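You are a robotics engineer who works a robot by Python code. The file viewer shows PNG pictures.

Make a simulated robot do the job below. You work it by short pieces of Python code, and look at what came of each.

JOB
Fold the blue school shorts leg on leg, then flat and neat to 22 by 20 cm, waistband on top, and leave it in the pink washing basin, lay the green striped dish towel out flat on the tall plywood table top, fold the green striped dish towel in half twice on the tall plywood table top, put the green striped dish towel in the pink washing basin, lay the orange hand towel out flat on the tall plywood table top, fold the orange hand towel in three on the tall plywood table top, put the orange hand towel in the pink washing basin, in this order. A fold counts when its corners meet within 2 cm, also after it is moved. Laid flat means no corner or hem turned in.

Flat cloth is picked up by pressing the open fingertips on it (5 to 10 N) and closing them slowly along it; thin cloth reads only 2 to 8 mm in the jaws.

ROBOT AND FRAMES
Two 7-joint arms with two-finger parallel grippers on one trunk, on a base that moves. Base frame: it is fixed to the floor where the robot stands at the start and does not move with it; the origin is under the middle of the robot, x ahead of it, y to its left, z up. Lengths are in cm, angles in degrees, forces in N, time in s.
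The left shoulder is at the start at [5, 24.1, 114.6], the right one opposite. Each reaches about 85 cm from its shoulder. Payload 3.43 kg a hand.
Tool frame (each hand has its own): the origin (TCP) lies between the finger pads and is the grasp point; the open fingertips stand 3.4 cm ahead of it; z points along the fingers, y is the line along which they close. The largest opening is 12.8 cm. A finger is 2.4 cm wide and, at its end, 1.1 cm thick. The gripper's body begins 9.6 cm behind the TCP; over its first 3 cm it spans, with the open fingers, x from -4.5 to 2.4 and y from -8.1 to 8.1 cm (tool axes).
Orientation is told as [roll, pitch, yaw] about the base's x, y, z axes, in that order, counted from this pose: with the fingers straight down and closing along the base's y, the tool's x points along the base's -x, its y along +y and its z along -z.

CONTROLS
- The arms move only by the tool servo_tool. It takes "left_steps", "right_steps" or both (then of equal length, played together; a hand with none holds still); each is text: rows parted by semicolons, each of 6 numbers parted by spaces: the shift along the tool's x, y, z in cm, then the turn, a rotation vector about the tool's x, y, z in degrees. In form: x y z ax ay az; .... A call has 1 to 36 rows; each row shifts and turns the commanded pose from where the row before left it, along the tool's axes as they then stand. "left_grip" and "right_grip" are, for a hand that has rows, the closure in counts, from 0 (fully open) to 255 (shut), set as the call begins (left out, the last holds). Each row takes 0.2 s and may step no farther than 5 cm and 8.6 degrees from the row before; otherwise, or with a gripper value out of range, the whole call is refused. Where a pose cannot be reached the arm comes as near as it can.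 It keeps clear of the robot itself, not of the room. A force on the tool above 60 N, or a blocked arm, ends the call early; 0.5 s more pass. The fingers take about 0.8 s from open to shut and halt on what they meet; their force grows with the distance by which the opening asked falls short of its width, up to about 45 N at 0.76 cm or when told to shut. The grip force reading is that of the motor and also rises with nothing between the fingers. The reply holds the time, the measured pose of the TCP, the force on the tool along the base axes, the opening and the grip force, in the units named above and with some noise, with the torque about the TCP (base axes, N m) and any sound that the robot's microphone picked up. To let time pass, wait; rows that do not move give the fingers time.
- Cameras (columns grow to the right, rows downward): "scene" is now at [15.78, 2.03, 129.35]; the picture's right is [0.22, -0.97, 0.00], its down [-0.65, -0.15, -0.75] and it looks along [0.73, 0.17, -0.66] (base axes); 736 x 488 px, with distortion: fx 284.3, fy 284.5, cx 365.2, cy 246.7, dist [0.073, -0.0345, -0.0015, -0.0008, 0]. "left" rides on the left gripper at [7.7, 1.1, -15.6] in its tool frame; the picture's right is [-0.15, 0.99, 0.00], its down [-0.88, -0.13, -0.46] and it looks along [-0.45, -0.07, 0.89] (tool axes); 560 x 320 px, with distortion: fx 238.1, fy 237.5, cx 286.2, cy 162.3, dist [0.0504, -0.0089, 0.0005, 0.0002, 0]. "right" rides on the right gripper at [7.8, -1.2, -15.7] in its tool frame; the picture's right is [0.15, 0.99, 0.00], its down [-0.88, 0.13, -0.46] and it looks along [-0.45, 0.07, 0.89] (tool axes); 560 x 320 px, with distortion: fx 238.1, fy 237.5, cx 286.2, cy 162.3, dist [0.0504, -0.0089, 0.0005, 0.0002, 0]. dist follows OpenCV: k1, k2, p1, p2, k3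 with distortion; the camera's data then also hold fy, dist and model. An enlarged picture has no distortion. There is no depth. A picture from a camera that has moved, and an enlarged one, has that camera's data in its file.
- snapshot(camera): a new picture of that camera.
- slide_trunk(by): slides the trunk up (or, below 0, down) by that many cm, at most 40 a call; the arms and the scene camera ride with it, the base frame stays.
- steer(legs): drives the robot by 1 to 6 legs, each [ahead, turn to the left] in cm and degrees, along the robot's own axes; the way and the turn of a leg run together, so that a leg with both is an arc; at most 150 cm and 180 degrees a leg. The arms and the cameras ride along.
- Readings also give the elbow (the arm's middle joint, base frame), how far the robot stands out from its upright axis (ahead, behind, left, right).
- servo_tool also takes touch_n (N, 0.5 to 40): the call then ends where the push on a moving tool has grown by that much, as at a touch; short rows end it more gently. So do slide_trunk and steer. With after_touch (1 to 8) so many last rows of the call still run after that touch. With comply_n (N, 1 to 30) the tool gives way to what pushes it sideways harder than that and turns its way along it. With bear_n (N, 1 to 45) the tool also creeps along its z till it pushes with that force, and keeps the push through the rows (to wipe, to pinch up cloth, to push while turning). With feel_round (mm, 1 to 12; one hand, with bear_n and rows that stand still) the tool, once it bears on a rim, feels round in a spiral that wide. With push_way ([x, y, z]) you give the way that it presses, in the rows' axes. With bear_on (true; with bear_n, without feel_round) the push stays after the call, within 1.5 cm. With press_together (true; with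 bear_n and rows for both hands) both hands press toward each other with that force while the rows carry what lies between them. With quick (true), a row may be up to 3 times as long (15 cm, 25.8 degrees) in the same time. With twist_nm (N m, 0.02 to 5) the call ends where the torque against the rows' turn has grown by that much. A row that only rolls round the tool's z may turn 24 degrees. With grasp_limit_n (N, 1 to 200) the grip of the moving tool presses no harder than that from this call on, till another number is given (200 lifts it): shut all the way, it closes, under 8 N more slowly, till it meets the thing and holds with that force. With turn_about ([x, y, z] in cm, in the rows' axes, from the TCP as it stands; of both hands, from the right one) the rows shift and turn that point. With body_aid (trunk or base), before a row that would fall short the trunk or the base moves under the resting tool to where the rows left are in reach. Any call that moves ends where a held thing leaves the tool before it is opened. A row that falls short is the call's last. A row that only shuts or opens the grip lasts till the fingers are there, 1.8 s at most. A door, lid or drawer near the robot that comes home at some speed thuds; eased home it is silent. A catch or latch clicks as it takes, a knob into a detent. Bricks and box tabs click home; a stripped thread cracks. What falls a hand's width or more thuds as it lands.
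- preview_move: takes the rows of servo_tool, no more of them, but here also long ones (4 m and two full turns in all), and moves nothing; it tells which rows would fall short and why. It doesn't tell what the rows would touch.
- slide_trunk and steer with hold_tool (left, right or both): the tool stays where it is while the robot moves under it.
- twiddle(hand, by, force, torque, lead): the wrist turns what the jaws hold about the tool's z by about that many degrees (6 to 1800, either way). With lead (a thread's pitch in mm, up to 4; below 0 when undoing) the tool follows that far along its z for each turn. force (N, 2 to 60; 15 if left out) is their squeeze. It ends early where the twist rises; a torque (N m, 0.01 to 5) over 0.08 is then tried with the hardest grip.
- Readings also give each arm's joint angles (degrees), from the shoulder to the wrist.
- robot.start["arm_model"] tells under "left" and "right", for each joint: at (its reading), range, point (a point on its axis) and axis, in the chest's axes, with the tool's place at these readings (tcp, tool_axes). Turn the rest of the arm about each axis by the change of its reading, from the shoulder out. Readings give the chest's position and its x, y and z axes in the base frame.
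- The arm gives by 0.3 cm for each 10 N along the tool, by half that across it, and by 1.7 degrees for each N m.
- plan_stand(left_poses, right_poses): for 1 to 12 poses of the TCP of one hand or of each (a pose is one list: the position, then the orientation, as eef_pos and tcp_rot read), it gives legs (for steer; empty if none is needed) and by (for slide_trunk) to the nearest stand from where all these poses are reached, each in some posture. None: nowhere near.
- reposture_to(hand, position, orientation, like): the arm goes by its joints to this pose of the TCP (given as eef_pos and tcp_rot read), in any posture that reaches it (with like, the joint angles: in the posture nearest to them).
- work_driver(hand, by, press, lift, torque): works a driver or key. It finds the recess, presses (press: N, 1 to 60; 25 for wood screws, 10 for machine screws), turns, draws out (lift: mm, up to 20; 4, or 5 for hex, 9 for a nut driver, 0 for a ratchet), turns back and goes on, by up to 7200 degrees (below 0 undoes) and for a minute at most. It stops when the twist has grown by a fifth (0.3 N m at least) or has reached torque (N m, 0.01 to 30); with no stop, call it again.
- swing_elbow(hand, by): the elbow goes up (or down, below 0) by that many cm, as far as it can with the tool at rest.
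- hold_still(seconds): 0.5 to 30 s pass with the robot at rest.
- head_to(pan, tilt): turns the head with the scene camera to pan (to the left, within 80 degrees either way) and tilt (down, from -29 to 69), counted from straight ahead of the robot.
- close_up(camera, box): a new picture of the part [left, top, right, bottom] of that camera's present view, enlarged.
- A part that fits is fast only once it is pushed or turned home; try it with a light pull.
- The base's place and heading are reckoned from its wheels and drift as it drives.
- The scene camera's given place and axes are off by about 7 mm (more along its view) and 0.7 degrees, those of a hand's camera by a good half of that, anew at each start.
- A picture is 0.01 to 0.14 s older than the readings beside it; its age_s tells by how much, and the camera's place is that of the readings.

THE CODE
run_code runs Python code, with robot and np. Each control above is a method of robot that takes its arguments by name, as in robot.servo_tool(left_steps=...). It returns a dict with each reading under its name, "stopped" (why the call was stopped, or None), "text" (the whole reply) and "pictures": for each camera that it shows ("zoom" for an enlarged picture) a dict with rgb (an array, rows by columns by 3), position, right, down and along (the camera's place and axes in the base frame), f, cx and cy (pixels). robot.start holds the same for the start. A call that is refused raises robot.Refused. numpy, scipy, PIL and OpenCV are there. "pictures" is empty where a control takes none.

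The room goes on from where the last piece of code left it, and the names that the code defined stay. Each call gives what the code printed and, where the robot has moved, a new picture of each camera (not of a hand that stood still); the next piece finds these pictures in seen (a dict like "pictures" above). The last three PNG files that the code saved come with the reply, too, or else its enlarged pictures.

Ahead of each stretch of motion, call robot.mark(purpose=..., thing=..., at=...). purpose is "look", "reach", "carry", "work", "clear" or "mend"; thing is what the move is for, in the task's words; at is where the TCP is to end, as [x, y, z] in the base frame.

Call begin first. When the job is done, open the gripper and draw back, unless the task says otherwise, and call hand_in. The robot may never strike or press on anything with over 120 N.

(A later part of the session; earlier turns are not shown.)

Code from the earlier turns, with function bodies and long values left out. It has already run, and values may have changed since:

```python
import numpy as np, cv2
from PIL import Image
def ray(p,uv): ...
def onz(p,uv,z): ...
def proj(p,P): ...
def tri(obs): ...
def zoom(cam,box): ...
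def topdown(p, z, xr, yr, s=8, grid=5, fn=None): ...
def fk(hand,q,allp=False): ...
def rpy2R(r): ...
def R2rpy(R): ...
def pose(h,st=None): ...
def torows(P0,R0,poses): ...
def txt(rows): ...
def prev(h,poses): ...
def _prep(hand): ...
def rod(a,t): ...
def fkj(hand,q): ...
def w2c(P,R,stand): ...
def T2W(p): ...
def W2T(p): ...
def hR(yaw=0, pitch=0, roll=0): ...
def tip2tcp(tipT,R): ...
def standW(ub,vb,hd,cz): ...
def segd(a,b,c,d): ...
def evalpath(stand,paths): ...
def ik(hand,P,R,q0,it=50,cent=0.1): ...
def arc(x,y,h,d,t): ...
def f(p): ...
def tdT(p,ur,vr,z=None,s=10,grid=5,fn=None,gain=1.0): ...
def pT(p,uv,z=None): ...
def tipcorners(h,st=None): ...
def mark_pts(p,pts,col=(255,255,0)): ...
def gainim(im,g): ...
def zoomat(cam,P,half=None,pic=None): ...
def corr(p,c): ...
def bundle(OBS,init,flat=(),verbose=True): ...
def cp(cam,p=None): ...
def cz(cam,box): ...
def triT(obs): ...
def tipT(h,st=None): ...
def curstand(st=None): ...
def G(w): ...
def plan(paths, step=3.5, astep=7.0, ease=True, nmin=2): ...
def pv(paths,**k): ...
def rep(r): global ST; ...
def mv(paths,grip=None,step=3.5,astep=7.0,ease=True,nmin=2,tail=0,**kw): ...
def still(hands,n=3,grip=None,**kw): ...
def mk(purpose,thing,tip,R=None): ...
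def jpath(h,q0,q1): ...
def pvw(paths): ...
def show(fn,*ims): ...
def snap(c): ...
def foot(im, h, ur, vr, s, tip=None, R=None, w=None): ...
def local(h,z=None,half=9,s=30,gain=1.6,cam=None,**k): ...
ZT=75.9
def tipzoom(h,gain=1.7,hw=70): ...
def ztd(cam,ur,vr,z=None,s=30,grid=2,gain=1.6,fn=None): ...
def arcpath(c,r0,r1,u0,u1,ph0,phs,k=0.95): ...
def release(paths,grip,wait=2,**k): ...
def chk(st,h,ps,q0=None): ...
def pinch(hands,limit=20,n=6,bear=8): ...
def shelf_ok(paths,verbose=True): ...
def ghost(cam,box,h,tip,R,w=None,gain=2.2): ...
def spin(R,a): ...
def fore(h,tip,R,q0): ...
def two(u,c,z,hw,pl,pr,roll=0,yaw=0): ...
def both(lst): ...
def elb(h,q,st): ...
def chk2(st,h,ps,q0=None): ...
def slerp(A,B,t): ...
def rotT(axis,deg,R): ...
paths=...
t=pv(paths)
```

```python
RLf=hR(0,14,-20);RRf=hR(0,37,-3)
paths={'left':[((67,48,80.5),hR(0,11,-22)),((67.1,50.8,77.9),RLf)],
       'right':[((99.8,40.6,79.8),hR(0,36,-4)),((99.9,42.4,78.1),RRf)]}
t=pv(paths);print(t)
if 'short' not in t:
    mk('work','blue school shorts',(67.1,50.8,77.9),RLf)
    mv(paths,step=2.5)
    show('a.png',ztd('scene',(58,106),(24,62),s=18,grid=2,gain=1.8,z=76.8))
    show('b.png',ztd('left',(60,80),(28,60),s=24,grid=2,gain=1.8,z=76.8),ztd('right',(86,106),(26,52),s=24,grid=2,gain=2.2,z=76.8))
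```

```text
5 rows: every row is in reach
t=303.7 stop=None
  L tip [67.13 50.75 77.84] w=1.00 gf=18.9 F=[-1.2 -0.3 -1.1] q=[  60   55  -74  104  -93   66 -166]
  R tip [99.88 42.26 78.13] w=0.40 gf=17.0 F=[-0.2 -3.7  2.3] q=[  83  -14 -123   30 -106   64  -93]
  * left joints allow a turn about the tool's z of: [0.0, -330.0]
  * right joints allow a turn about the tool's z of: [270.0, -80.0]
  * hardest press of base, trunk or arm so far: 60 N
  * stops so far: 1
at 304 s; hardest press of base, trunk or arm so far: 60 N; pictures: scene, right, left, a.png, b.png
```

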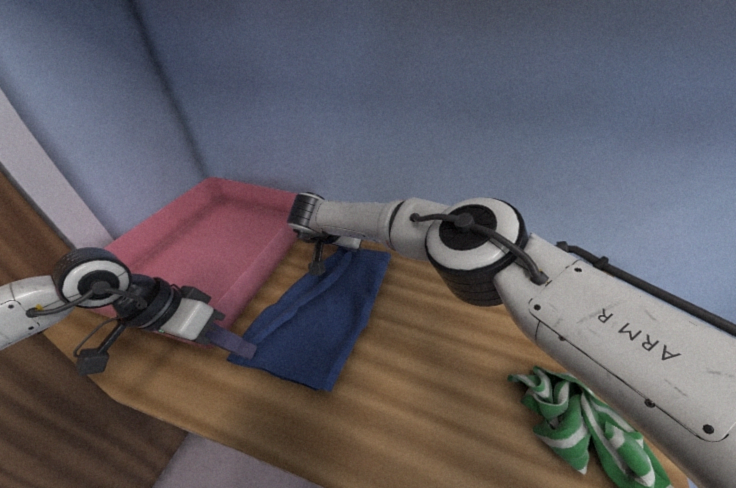

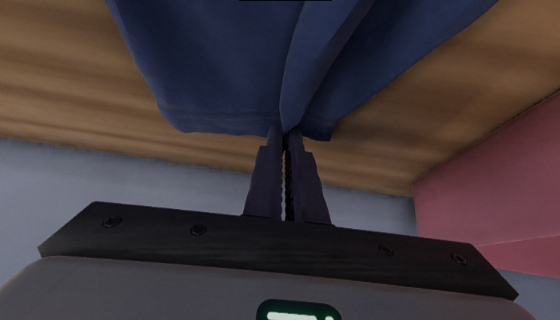

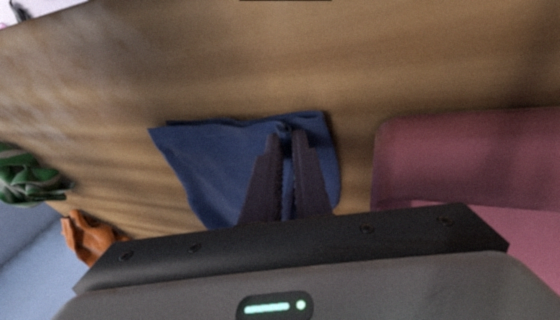

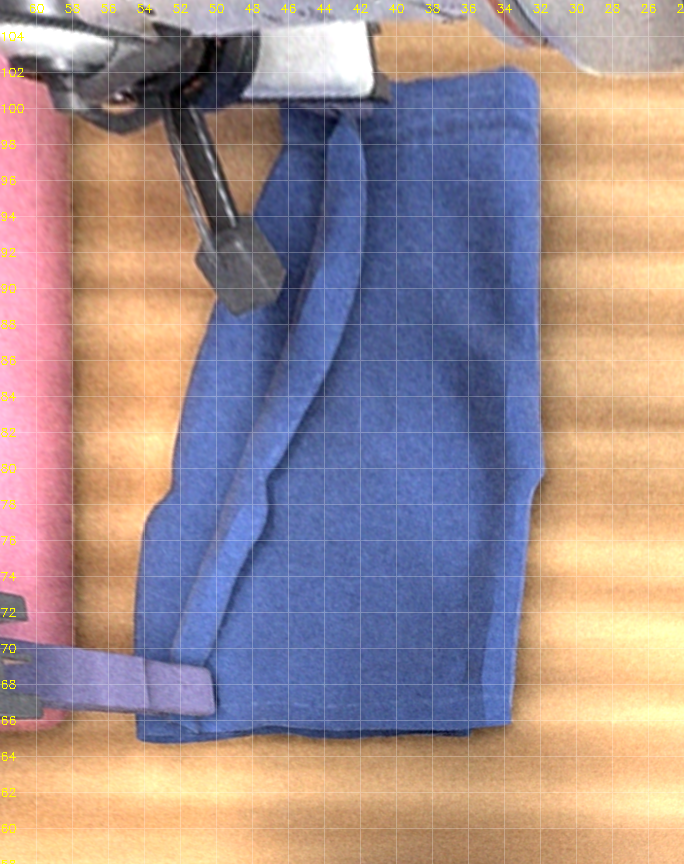

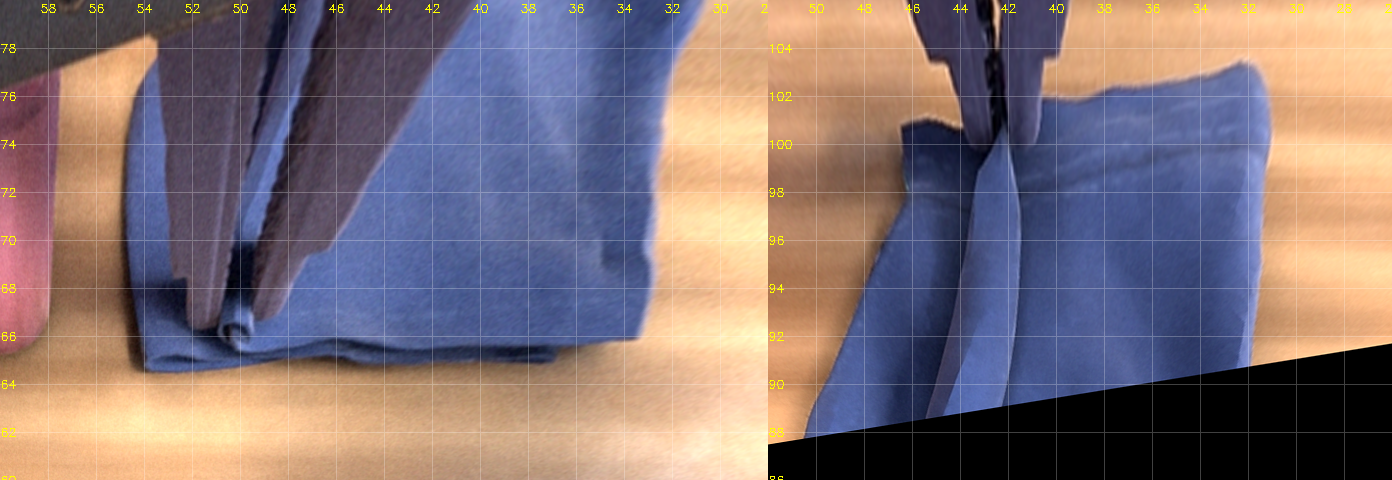

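```python
p1={'left':[((66.9,52.0,77.9),hR(0,20,-16))],'right':[((99.7,42.6,78.1),hR(0,37,-2))]}
p2={'left':[((66.6,55.2,77.6),hR(0,27,-10)),((65.5,54.8,81),hR(0,27,-10)),((66,52,86),hR(10,22,-8))],
    'right':[((99.6,47.3,77.9),hR(0,38,8)),((99,47.3,81),hR(0,38,8)),((94,43,86),hR(-10,33,4))]}
print(pv({h:p1[h]+p2[h] for h in p1}))
mk('work','blue school shorts',(66.9,52.0,77.9),hR(0,20,-16))
mv(p1,step=1.5,astep=4)
mk('clear','blue school shorts',(66,52,86),hR(10,22,-8))
release(p2,{'left':2.6,'right':2.6},wait=3,step=2.0)
show('a.png',ztd('scene',(58,106),(24,62),s=18,grid=2,gain=1.8,z=76.8))
show('b.png',ztd('left',(60,80),(28,60),s=24,grid=2,gain=1.8,z=76.8),ztd('right',(82,106),(26,56),s=24,grid=2,gain=2.2,z=76.8))
```

```text
7 rows: every row is in reach
t=304.8 stop=None
  L tip [66.93 52.   77.95] w=0.97 gf=18.6 F=[-0.3 -0.3 -1.1] q=[  58   60  -74  111 -101   60 -162]
  R tip [99.7  42.72 78.08] w=0.40 gf=16.6 F=[ 0.5 -2.8  1.2] q=[  83  -14 -123   32 -107   63  -92]
  * left joints allow a turn about the tool's z of: [10.0, -340.0]
  * right joints allow a turn about the tool's z of: [270.0, -80.0]
  * hardest press of base, trunk or arm so far: 60 N
  * stops so far: 1
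t=308.3 stop=None
  L tip [65.91 52.09 86.08] w=2.58 gf=0.0 F=[-3.4  1.1 -1.9] q=[  65   62  -70  127 -110   74 -135]
  R tip [94.04 42.98 86.05] w=2.60 gf=0.1 F=[ 0.2 -1.6  0.3] q=[  96   -7 -115   54 -104   74  -77]
  * left joints allow a turn about the tool's z of: [40.0, -330.0]
  * right joints allow a turn about the tool's z of: [270.0, -90.0]
  * hardest press of base, trunk or arm so far: 60 N
  * stops so far: 1
at 308 s; hardest press of base, trunk or arm so far: 60 N; pictures: scene, right, left, a.png, b.png
```

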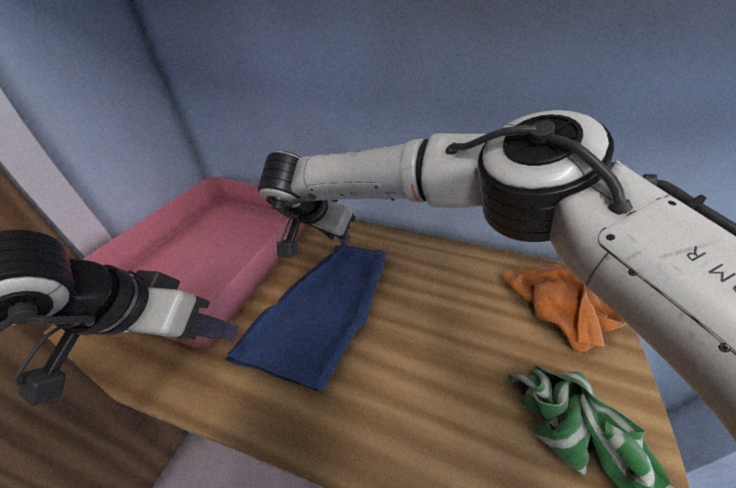

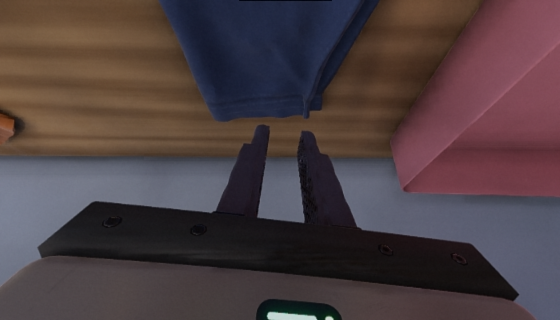

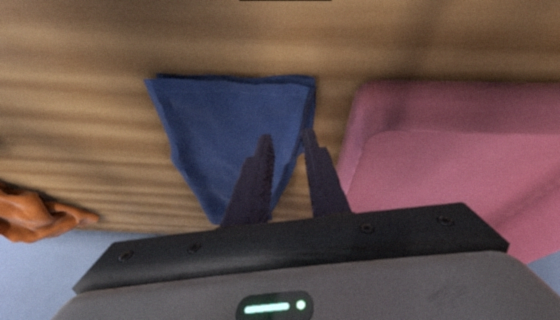

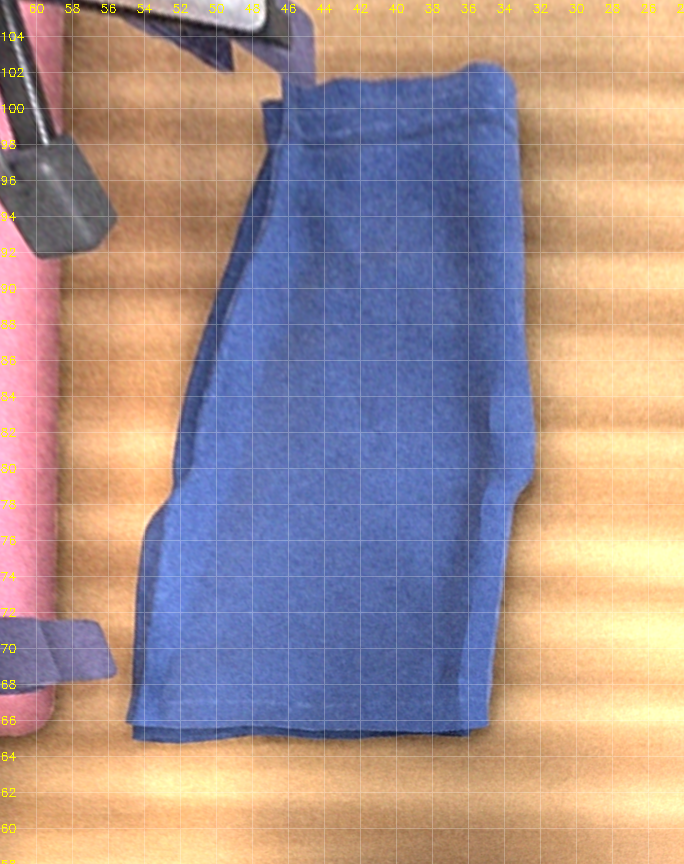

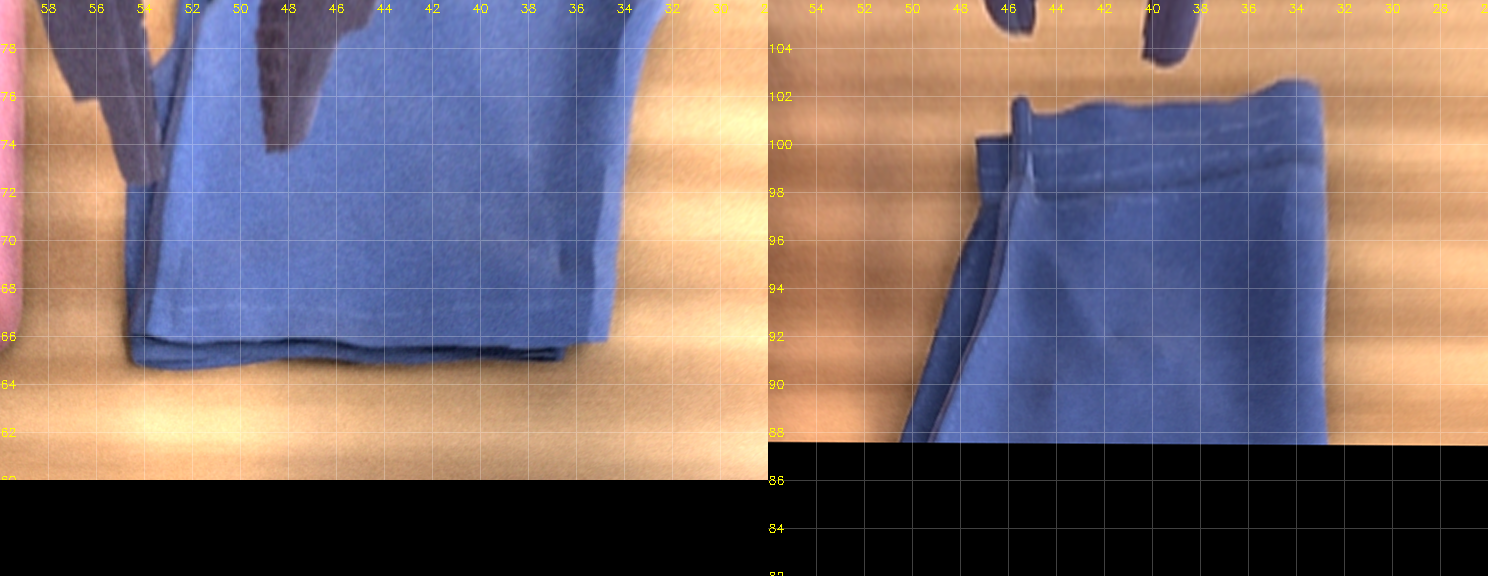

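```python
za=cz('right',[280,70,350,130]);zb=cz('scene',[320,230,365,270])
show('a.png',gainim(za['rgb'],2.6),gainim(zb['rgb'],2.6))
show('b.png',gainim(zoom('left',[135,60,330,130])['rgb'],2.2),gainim(zoom('scene',[215,330,335,400])['rgb'],2.6))
print(za['rgb'].shape,zb['rgb'].shape)
```

```text
(318, 560, 3) (486, 736, 3)
at 308 s; hardest press of base, trunk or arm so far: 60 N; pictures: a.png, b.png
```

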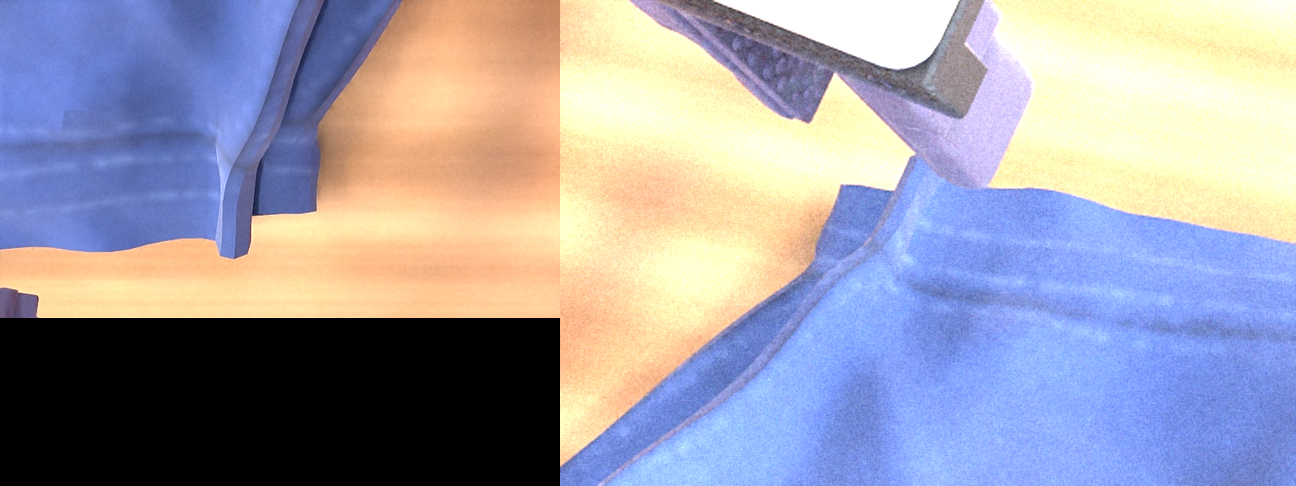

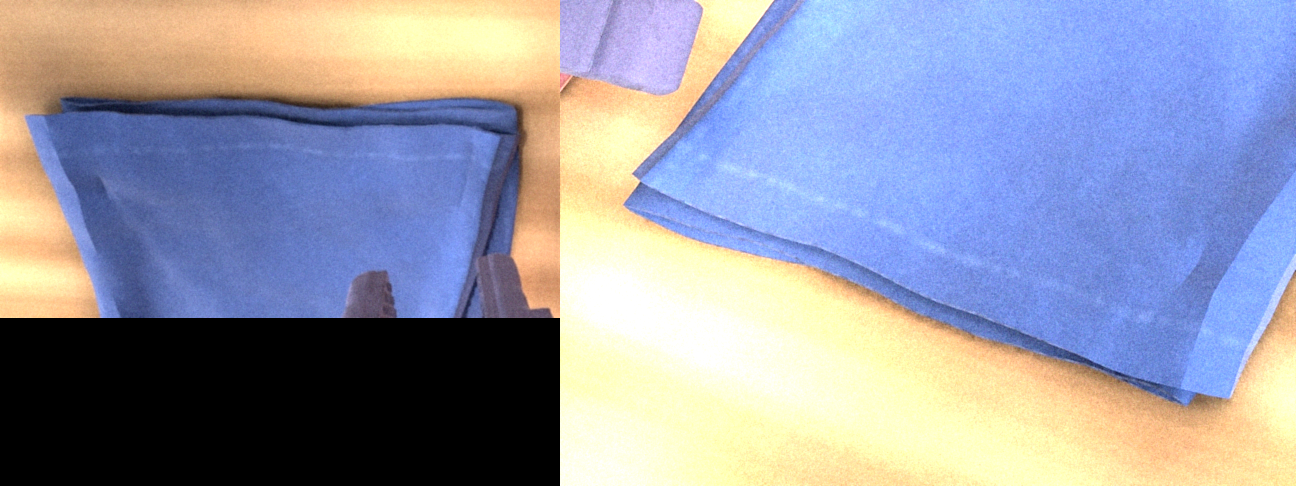

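```python
print('top waist',triT([(za,(238,256)),(zb,(353,157))]))
print('bot waist',triT([(za,(316,211)),(zb,(282,185))]))
print('top band start',triT([(za,(256,160)),(zb,(310,245))]))
print('top band foot',triT([(za,(215,143)),(zb,(345,270))]))
z1=cz('left',[135,60,330,130]);z2=cz('scene',[215,330,335,400])
print('hem outer top',triT([(z1,(514,135)),(z2,(73,174))]),'bot',triT([(z1,(514,104)),(z2,(64,205))]))
print('hem inner top',triT([(z1,(26,115)),(z2,(671,398))]),'bot',triT([(z1,(62,99)),(z2,(628,405))]))
```

```text
top waist (array([99.93, 45.49, 78.52]), array([0.01, 0.01]))
bot waist (array([100.26,  47.41,  76.82]), array([0.01, 0.01]))
top band start (array([98.1 , 45.81, 77.36]), array([0.04, 0.04]))
top band foot (array([97.78, 44.89, 77.18]), array([0.05, 0.05]))
hem outer top (array([65.57, 54.43, 77.62]), array([0.01, 0.01])) bot (array([64.79, 54.41, 76.94]), array([0.08, 0.08]))
hem inner top (array([65.7 , 34.81, 76.83]), array([0.05, 0.05])) bot (array([65.4 , 36.09, 76.02]), array([0.08, 0.08]))
at 308 s; hardest press of base, trunk or arm so far: 60 N; pictures: 610_zoom.png, 611_zoom.png
```

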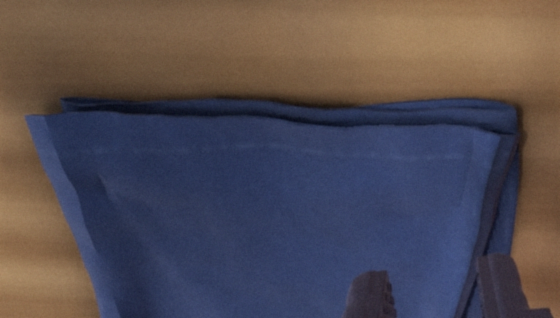

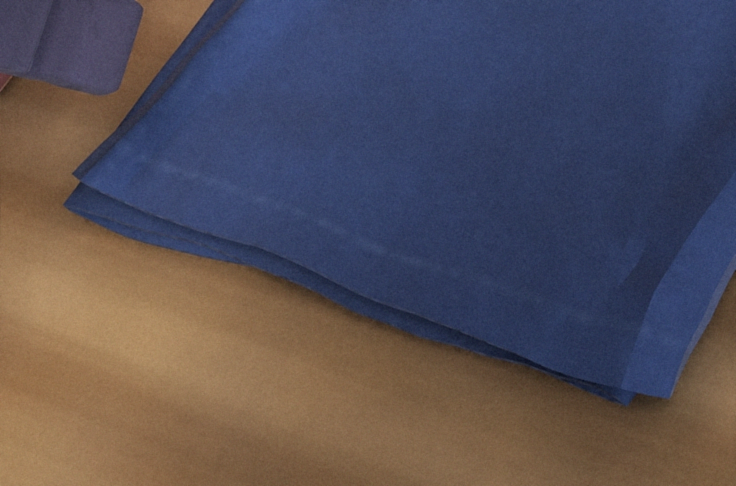

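```python
p0=robot.start['pictures']['scene']
Image.fromarray(gainim(p0['rgb'],1.4)).resize((1472,976)).save('a.png')
print(p0['position'],p0['along'])
for k in ['S0','S1','V1','S','SU']:
    d=globals()[k];print(k,list(d.keys())[:8])
print(robot.start['stands out'] if 'stands out' in robot.start else list(robot.start.keys()))
```

```text
[ 15.78   2.03 129.35] [ 0.7298  0.1685 -0.6625]
S0 ['position', 'right', 'down', 'along', 'f', 'cx', 'cy', 'fy']
S1 ['position', 'right', 'down', 'along', 'f', 'cx', 'cy', 'fy']
V1 ['scene', 'right', 'left']
S ['position', 'right', 'down', 'along', 'f', 'cx', 'cy', 'fy']
SU ['position', 'right', 'down', 'along', 'f', 'cx', 'cy', 'fy']
[47.0, 28.0, 54.0, 44.0]
at 308 s; hardest press of base, trunk or arm so far: 60 N; pictures: a.png
```

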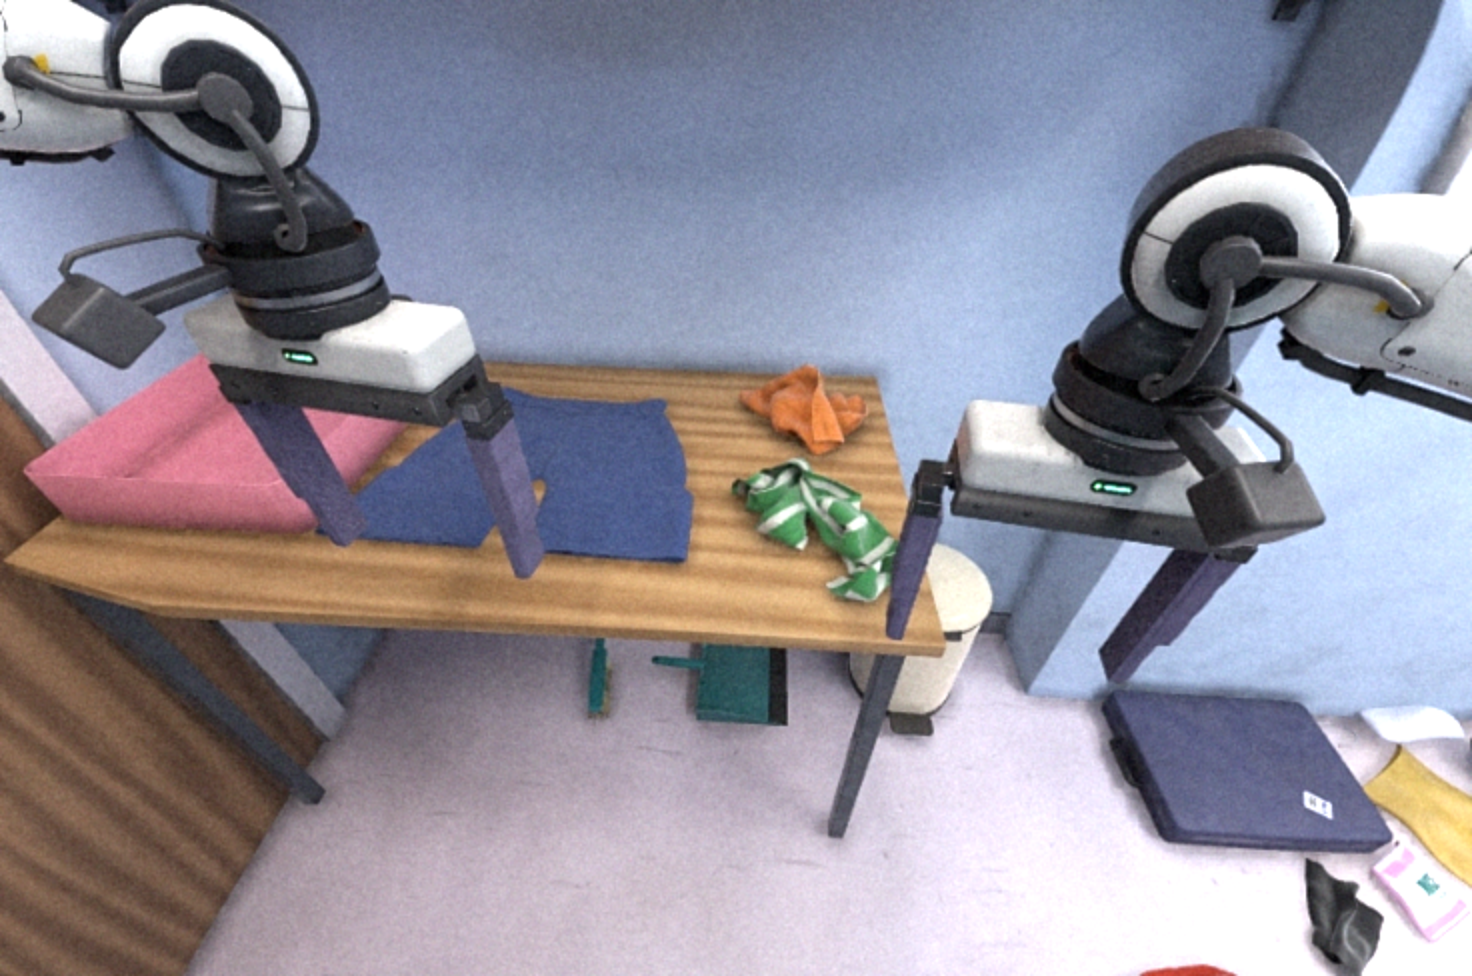

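```python
q0=cp('scene',p0) if False else p0
for n,uv in dict(brush=(299,358),panL=(349,361),panR=(393,362),legR=(418,418),legL=(157,401),doorfoot=(96,487),frame=(168,369),binpedal=(455,366),red=(595,484)).items(): print(n,pT(q0,uv,0))
for n,uv in dict(c1=(4,281),c2=(80,303),c3=(470,322)).items(): print(n,pT(q0,uv,ZT))
def lean(R,back=0,side=0):
    # back>0: hand leans toward the robot (-u); side>0: hand leans to the left (+v)
    return rotT('y',-back,rotT('x',-side,R))
print(W2T(lean(hR(90),30,10)[:,2]))
for st_ in ((35,31,25),(35,31,20),(35,34,22)):
    st=standW(*st_,114.4);print(st_)
    chk2(st,'left',[((82.6,49.5,76.8),lean(hR(90),0,8)),((78,55,103),lean(hR(90),30,8)),((100,81,94),lean(hR(90),42,0)),((84,81,78.5),lean(hR(90),38,0))])
    chk2(st,'right',[((82.6,35,76.8),lean(hR(-90),0,-22)),((78,40.5,103),lean(hR(-90),30,-22)),((100,66.5,94),lean(hR(-90),42,-26)),((84,66.5,78.5),lean(hR(-90),38,-26))])
```

```text
brush [[80.33 35.78  0.  ]]
panL [[80.49 12.08  0.  ]]
panR [[81.56 -8.49  0.  ]]
legR [[ 59.28 -18.51   0.  ]]
legL [[58.44 89.66  0.  ]]
doorfoot [[29.57 93.8   0.  ]]
frame [[71.71 93.16  0.  ]]
binpedal [[ 82.05 -36.94   0.  ]]
red [[ 43.55 -78.39   0.  ]]
c1 [[56.88 90.36 75.9 ]]
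c2 [[52.23 66.48 75.9 ]]
c3 [[ 53.33 -20.32  75.9 ]]
[ 0.49240388 -0.17364818 -0.85286853]
(35, 31, 25)
   l [82.6 49.5 76.8] err 0.0/0.0 [ 75   4 -86  62 -98  81 -58] elbow [ 56.  68. 106.] wrist [ 83.  53. 104.]
   l [ 78  55 103] err 0.0/0.0 [101  36 -80 112 -94  77 -39] elbow [ 45.  81. 120.] wrist [ 65.  59. 126.]
   l [100  81  94] err 0.0/0.0 [ 87  21 -81  40 -93  51 -98] elbow [ 52.  76. 113.] wrist [ 82.  81. 114.]
   l [84.  81.  78.5] err 0.0/0.0 [  71   50  -88   83 -110   39  -75] elbow [ 38.  84. 107.] wrist [ 67.  81. 100.]
   r [82.6 35.  76.8] err 0.0/0.0 [  74   57  -94  111 -101   55  -10] elbow [ 76.  -4. 109.] wrist [ 83.  25. 102.]
   r [ 78.   40.5 103. ] err 0.0/0.0 [ 115   42  -90  135 -101   82   25] elbow [ 78.   3. 125.] wrist [ 65.  30. 125.]
   r [100.   66.5  94. ] err 0.0/0.0 [  94    1 -103   58 -122   52   -1] elbow [ 77.  26. 116.] wrist [ 84.  55. 112.]
   r [84.  66.5 78.5] err 0.0/0.0 [  83   -5 -114   76 -142   59   34] elbow [ 75.  28. 110.] wrist [69. 55. 98.]
(35, 31, 20)
   l [82.6 49.5 76.8] err 0.0/0.0 [ 74  12 -85  70 -99  81 -53] elbow [ 58.  70. 106.] wrist [ 83.  53. 104.]
   l [ 78  55 103] err 0.0/0.0 [101  43 -79 117 -94  78 -36] elbow [ 47.  82. 119.] wrist [ 65.  59. 126.]
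   l [100  81  94] err 0.0/0.0 [ 86  32 -82  52 -96  51 -91] elbow [ 52.  79. 113.] wrist [ 82.  81. 114.]
   l [84.  81.  78.5] err 0.0/0.0 [  69   58  -87   89 -113   38  -72] elbow [ 39.  85. 108.] wrist [ 67.  81. 100.]
   r [82.6 35.  76.8] err 0.0/0.0 [ 75  49 -94 106 -99  56 -13] elbow [ 75.  -3. 109.] wrist [ 83.  25. 102.]
   r [ 78.   40.5 103. ] err 0.0/0.0 [ 114   37  -90  131 -102   80   22] elbow [ 76.   2. 125.] wrist [ 65.  30. 125.]
   r [100.   66.5  94. ] err 0.0/0.0 [  92   -8 -101   48 -119   50   -8] elbow [ 74.  26. 115.] wrist [ 84.  55. 112.]
   r [84.  66.5 78.5] err 0.0/0.0 [  81  -10 -112   70 -141   57   28] elbow [ 73.  27. 109.] wrist [69. 55. 98.]
(35, 34, 22)
   l [82.6 49.5 76.8] err 0.0/0.0 [ 74   5 -86  66 -99  81 -52] elbow [ 58.  70. 106.] wrist [ 83.  53. 104.]
   l [ 78  55 103] err 0.0/0.0 [102  36 -81 115 -95  78 -32] elbow [ 48.  83. 120.] wrist [ 65.  59. 126.]
   l [100  81  94] err 0.0/0.0 [ 87  28 -84  54 -98  50 -85] elbow [ 52.  81. 113.] wrist [ 82.  81. 114.]
   l [84.  81.  78.5] err 0.0/0.0 [  70   54  -89   91 -118   40  -64] elbow [ 39.  87. 108.] wrist [ 67.  81. 100.]
   r [82.6 35.  76.8] err 0.0/0.0 [ 74  57 -94 111 -99  55 -15] elbow [ 74.  -3. 109.] wrist [ 83.  25. 102.]
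   r [ 78.   40.5 103. ] err 0.0/0.0 [ 113   45  -88  137 -101   82   21] elbow [ 76.   2. 124.] wrist [ 65.  30. 125.]
   r [100.   66.5  94. ] err 0.0/0.0 [  94    3 -102   63 -123   52   -1] elbow [ 77.  26. 116.] wrist [ 84.  55. 112.]
   r [84.  66.5 78.5] err 0.0/0.0 [  84   -3 -115   81 -144   59   34] elbow [ 76.  28. 110.] wrist [69. 55. 98.]
at 308 s; hardest press of base, trunk or arm so far: 60 N; pictures: none, as the robot has not moved
```

```python
ims=[]
for k in ['SU','S','S0','S1']:
    d=globals()[k];print(k,W2T(d['position']).round(0),W2T(d['along']).round(2),d['rgb'].shape)
    ims.append(gainim(d['rgb'],1.4))
show('a.png',ims[0],ims[1]);show('b.png',ims[2],ims[3])
import glob,os
print(os.getcwd(),len(glob.glob('*.png')),sorted(glob.glob('*scene*.png'))[-5:])
```

```text
SU [ 50.  14. 138.] [ 0.99 -0.02  0.15] (488, 736, 3)
S [ 26.  17. 130.] [ 0.75 -0.05 -0.66] (488, 736, 3)
S0 [ 16.  -0. 129.] [ 0.75  0.06 -0.66] (488, 736, 3)
S1 [ 13.   1. 126.] [ 0.39  0.12 -0.91] (488, 736, 3)
/workdir/runs/start0 4 []
at 308 s; hardest press of base, trunk or arm so far: 60 N; pictures: a.png, b.png
```

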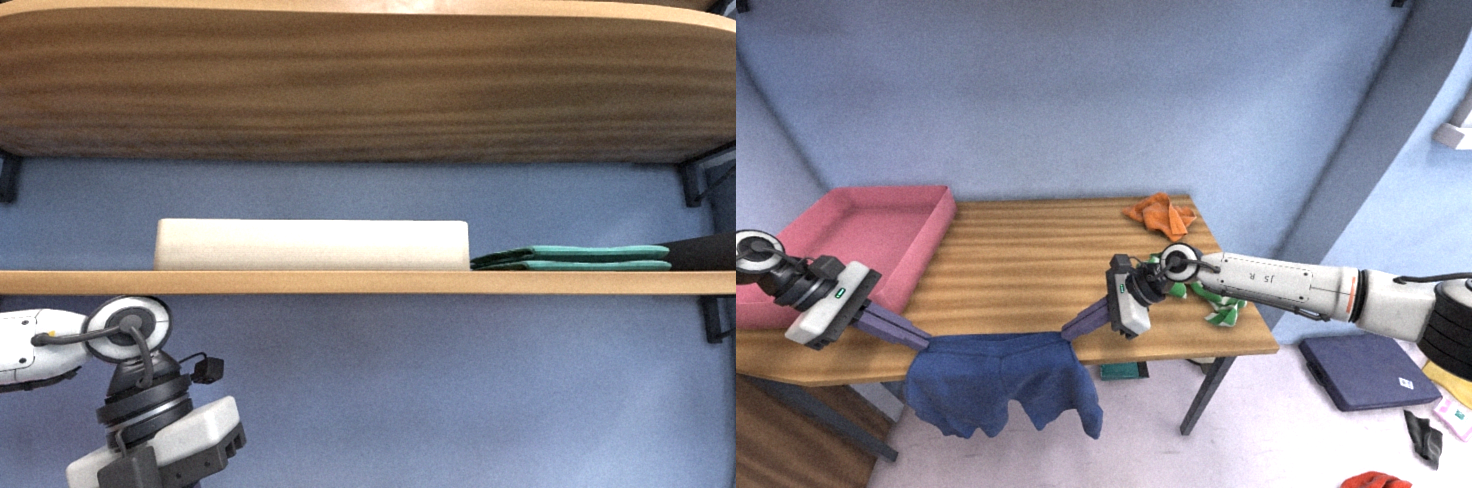

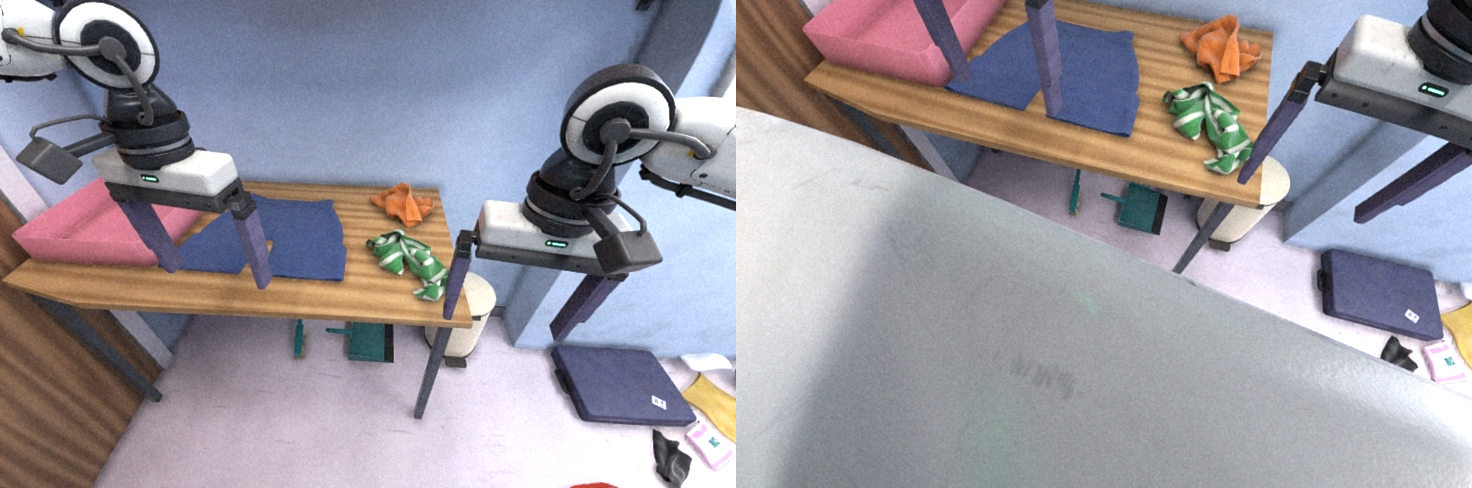

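```python
Rp=hR(0,38,6)
p1={'right':[((99.0,42.9,80.8),hR(0,37,2)),((99.8,43.4,78.2),hR(0,37,2)),((99.8,46.3,77.9),Rp)]}
t=pv({'right':p1['right']+[((99.8,46.4,76.7),Rp)]});print(t)
if 'short' not in t:
    mk('work','blue school shorts',(99.8,46.4,77),Rp)
    mv(p1,grip={'right':0},step=1.8)
    mv({'right':[((99.8,46.4,76.6),Rp)]},step=0.7,ease=False,touch_n=6)
    show('a.png',tipzoom('right',2.4))
```

```text
6 rows: every row is in reach
t=310.6 stop=None
  L tip [65.93 52.06 86.06] w=2.58 gf=0.1 F=[-3.1  1.3 -1.5] q=[  65   62  -70  126 -110   74 -135]
  R tip [99.8  46.31 77.87] w=0.00 gf=33.8 F=[-0.3 -2.2  0.8] q=[  82  -13 -120   32 -111   56  -92]
  * right joints allow a turn about the tool's z of: [270.0, -80.0]
  * hardest press of base, trunk or arm so far: 60 N
  * stops so far: 1
t=311.8 stop=stopped in row 2 (right hand): the force on the tool changed by as much as was asked; the commanded pose now lies on the row's line, as far along as the tool got
  L tip [65.9  52.07 86.05] w=2.58 gf=0.1 F=[-3.   0.3 -0.3] q=[  65   62  -70  126 -110   74 -135]
  R tip [99.88 46.39 77.42] w=0.00 gf=34.0 F=[ 2.  -3.9  2.1] q=[  81  -14 -120   31 -111   55  -92]
  * right joints allow a turn about the tool's z of: [270.0, -80.0]
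  * hardest press of base, trunk or arm so far: 60 N
  * stops so far: 1
  * stopped in row 2 (right hand): the force on the tool changed by as much as was asked; the commanded pose now lies on the row's line, as far along as the tool got
at 312 s; hardest press of base, trunk or arm so far: 60 N; pictures: scene, right, a.png
```

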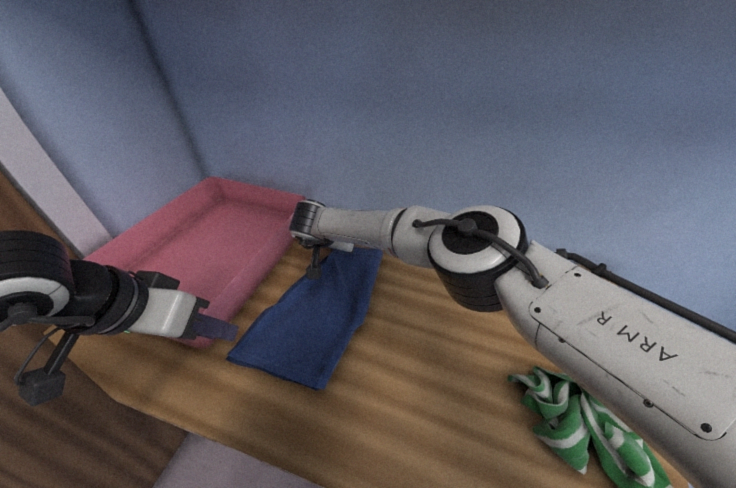

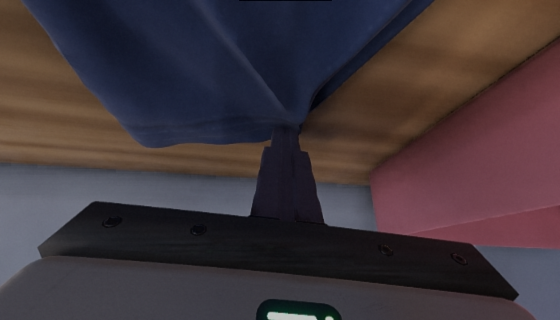

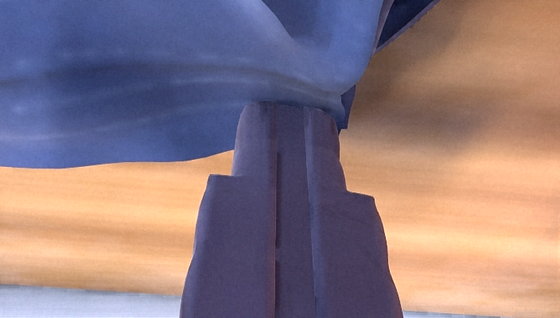

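```python
show('a.png',ztd('scene',(58,106),(24,62),s=18,grid=2,gain=1.8,z=76.8))
show('b.png',ztd('right',(86,106),(28,56),s=32,grid=2,gain=2.4,z=76.9))
show('c.png',gainim(zoom('scene',[300,225,390,290])['rgb'],2.6))
```

```text
at 312 s; hardest press of base, trunk or arm so far: 60 N; pictures: a.png, b.png, c.png
```

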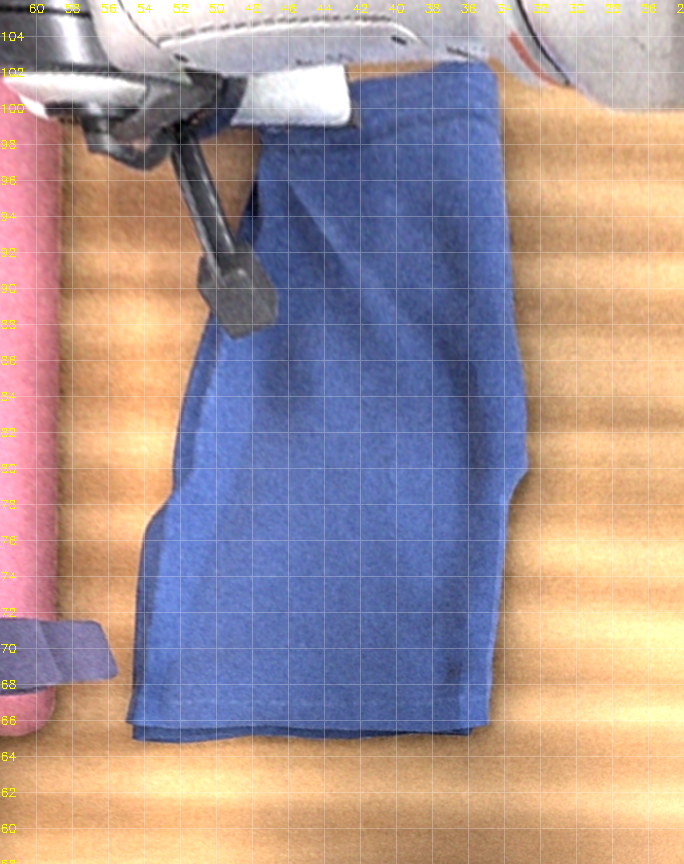

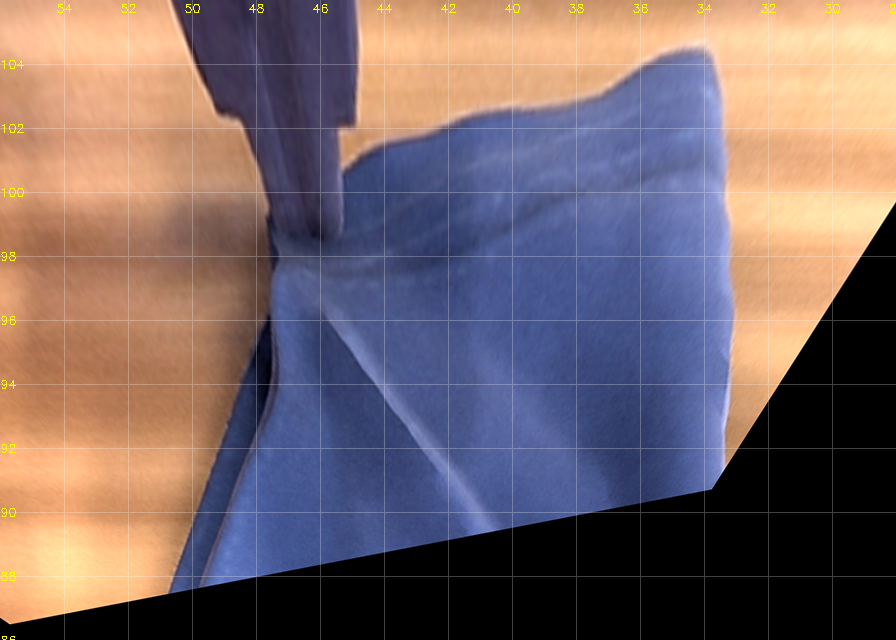

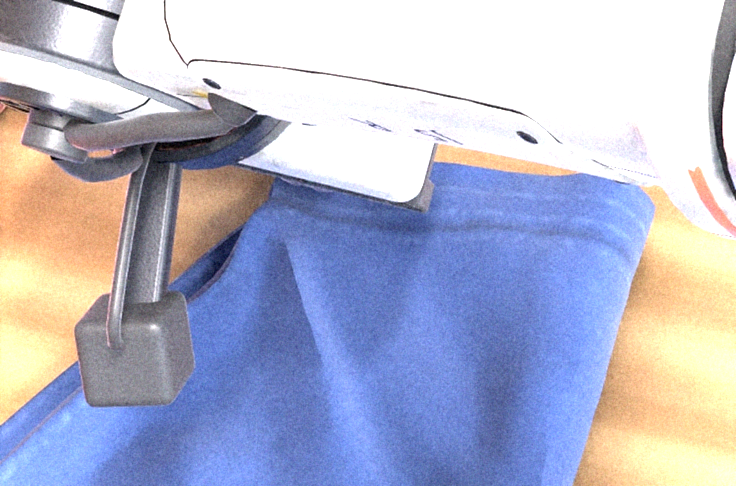

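```python
RLm=lean(hR(90),0,8);RRm=lean(hR(-90),0,-22)
def rz(R,a): return rotT('z',a,R)
RL0=pose('left')[1]
paths={'left':[((67,51,89),slerp(RL0,rz(RLm,4),0.15)),((72,46,92),slerp(RL0,rz(RLm,4),0.5)),((80.8,38,92),rz(RLm,4))],
       'right':[((99.3,46.2,81),Rp),((92,36,89),slerp(Rp,rz(RRm,4),0.45)),((81.8,22.5,92),rz(RRm,4))]}
t=pv(paths);print(t,shelf_ok(paths))
if 'short' not in t:
    mk('clear','blue school shorts',(81.8,22.5,92),rz(RRm,4))
    mv(paths,grip={'left':5.6,'right':0})
    show('a.png',ztd('scene',(58,106),(24,62),s=18,grid=2,gain=1.8,z=76.8))
```

```text
highest point under the shelf: 124.5
18 rows: every row is in reach True
t=315.8 stop=None
  L tip [80.77 37.96 92.01] w=5.58 gf=0.1 F=[-0.2  0.3 -0.7] q=[ 82   7 -68  69 -99 102 -53]
  R tip [81.65 22.55 91.91] w=0.00 gf=33.8 F=[ 0.7 -2.1 -0.5] q=[101  56 -98 115 -80  66 -10]
  * left joints allow a turn about the tool's z of: [120.0, -230.0]
  * right joints allow a turn about the tool's z of: [180.0, -160.0]
  * hardest press of base, trunk or arm so far: 60 N
  * stops so far: 1
at 316 s; hardest press of base, trunk or arm so far: 60 N; pictures: scene, right, left, a.png
```

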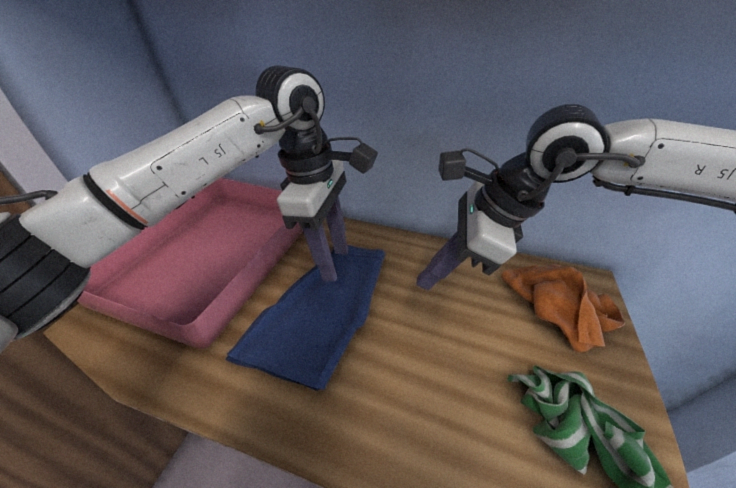

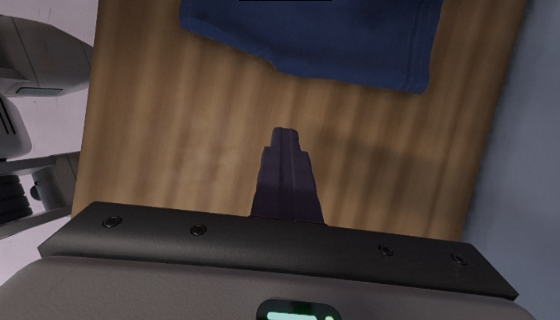

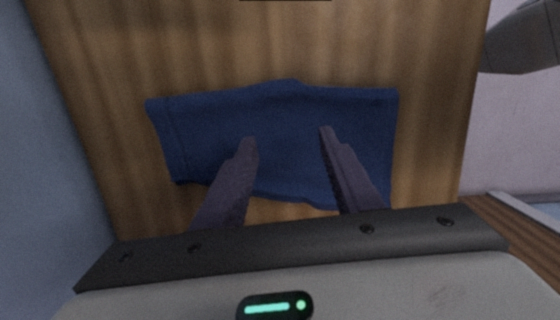

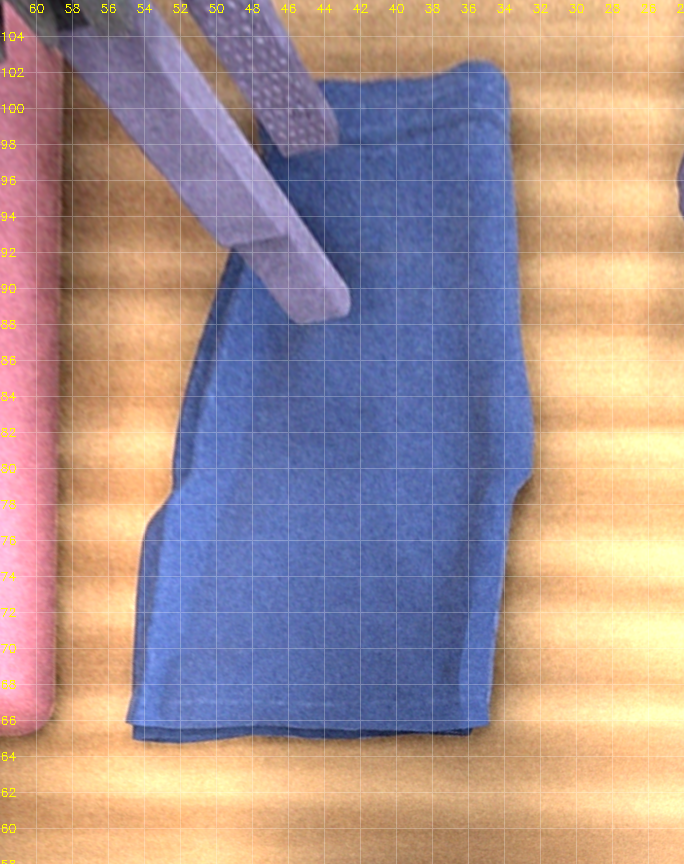

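```python
show('a.png',gainim(zoom('left',[150,150,220,195])['rgb'],2.6),gainim(zoom('right',[0,100,110,260])['rgb'],1.8))
mk('reach','blue school shorts',(82.6,49.5,92),RLm)
r=rep(robot.steer(legs=[[-15,0],[0,31.3]]))
p=snap('scene');Image.fromarray(gainim(p['rgb'],1.4)).resize((1472,976)).save('b.png')
st=curstand();print(W2T(np.r_[st[:2],0]),st[2]-8.7)
```

```text
t=318.8 stop=None
  L tip [49.13 51.95 91.99] w=5.58 gf=0.1 F=[-3.2  0.5 -0.3] q=[ 82   7 -68  69 -99 102 -53]
  R tip [57.92 39.37 91.91] w=0.00 gf=34.0 F=[ 1.  -2.3 -0.8] q=[101  56 -98 114 -80  67 -10]
  * hardest press of base, trunk or arm so far: 60 N
  * stops so far: 1
[21.36451371  8.85021774  0.        ] 58.283472197751095
at 319 s; hardest press of base, trunk or arm so far: 60 N; pictures: scene, right, left, a.png, b.png
```

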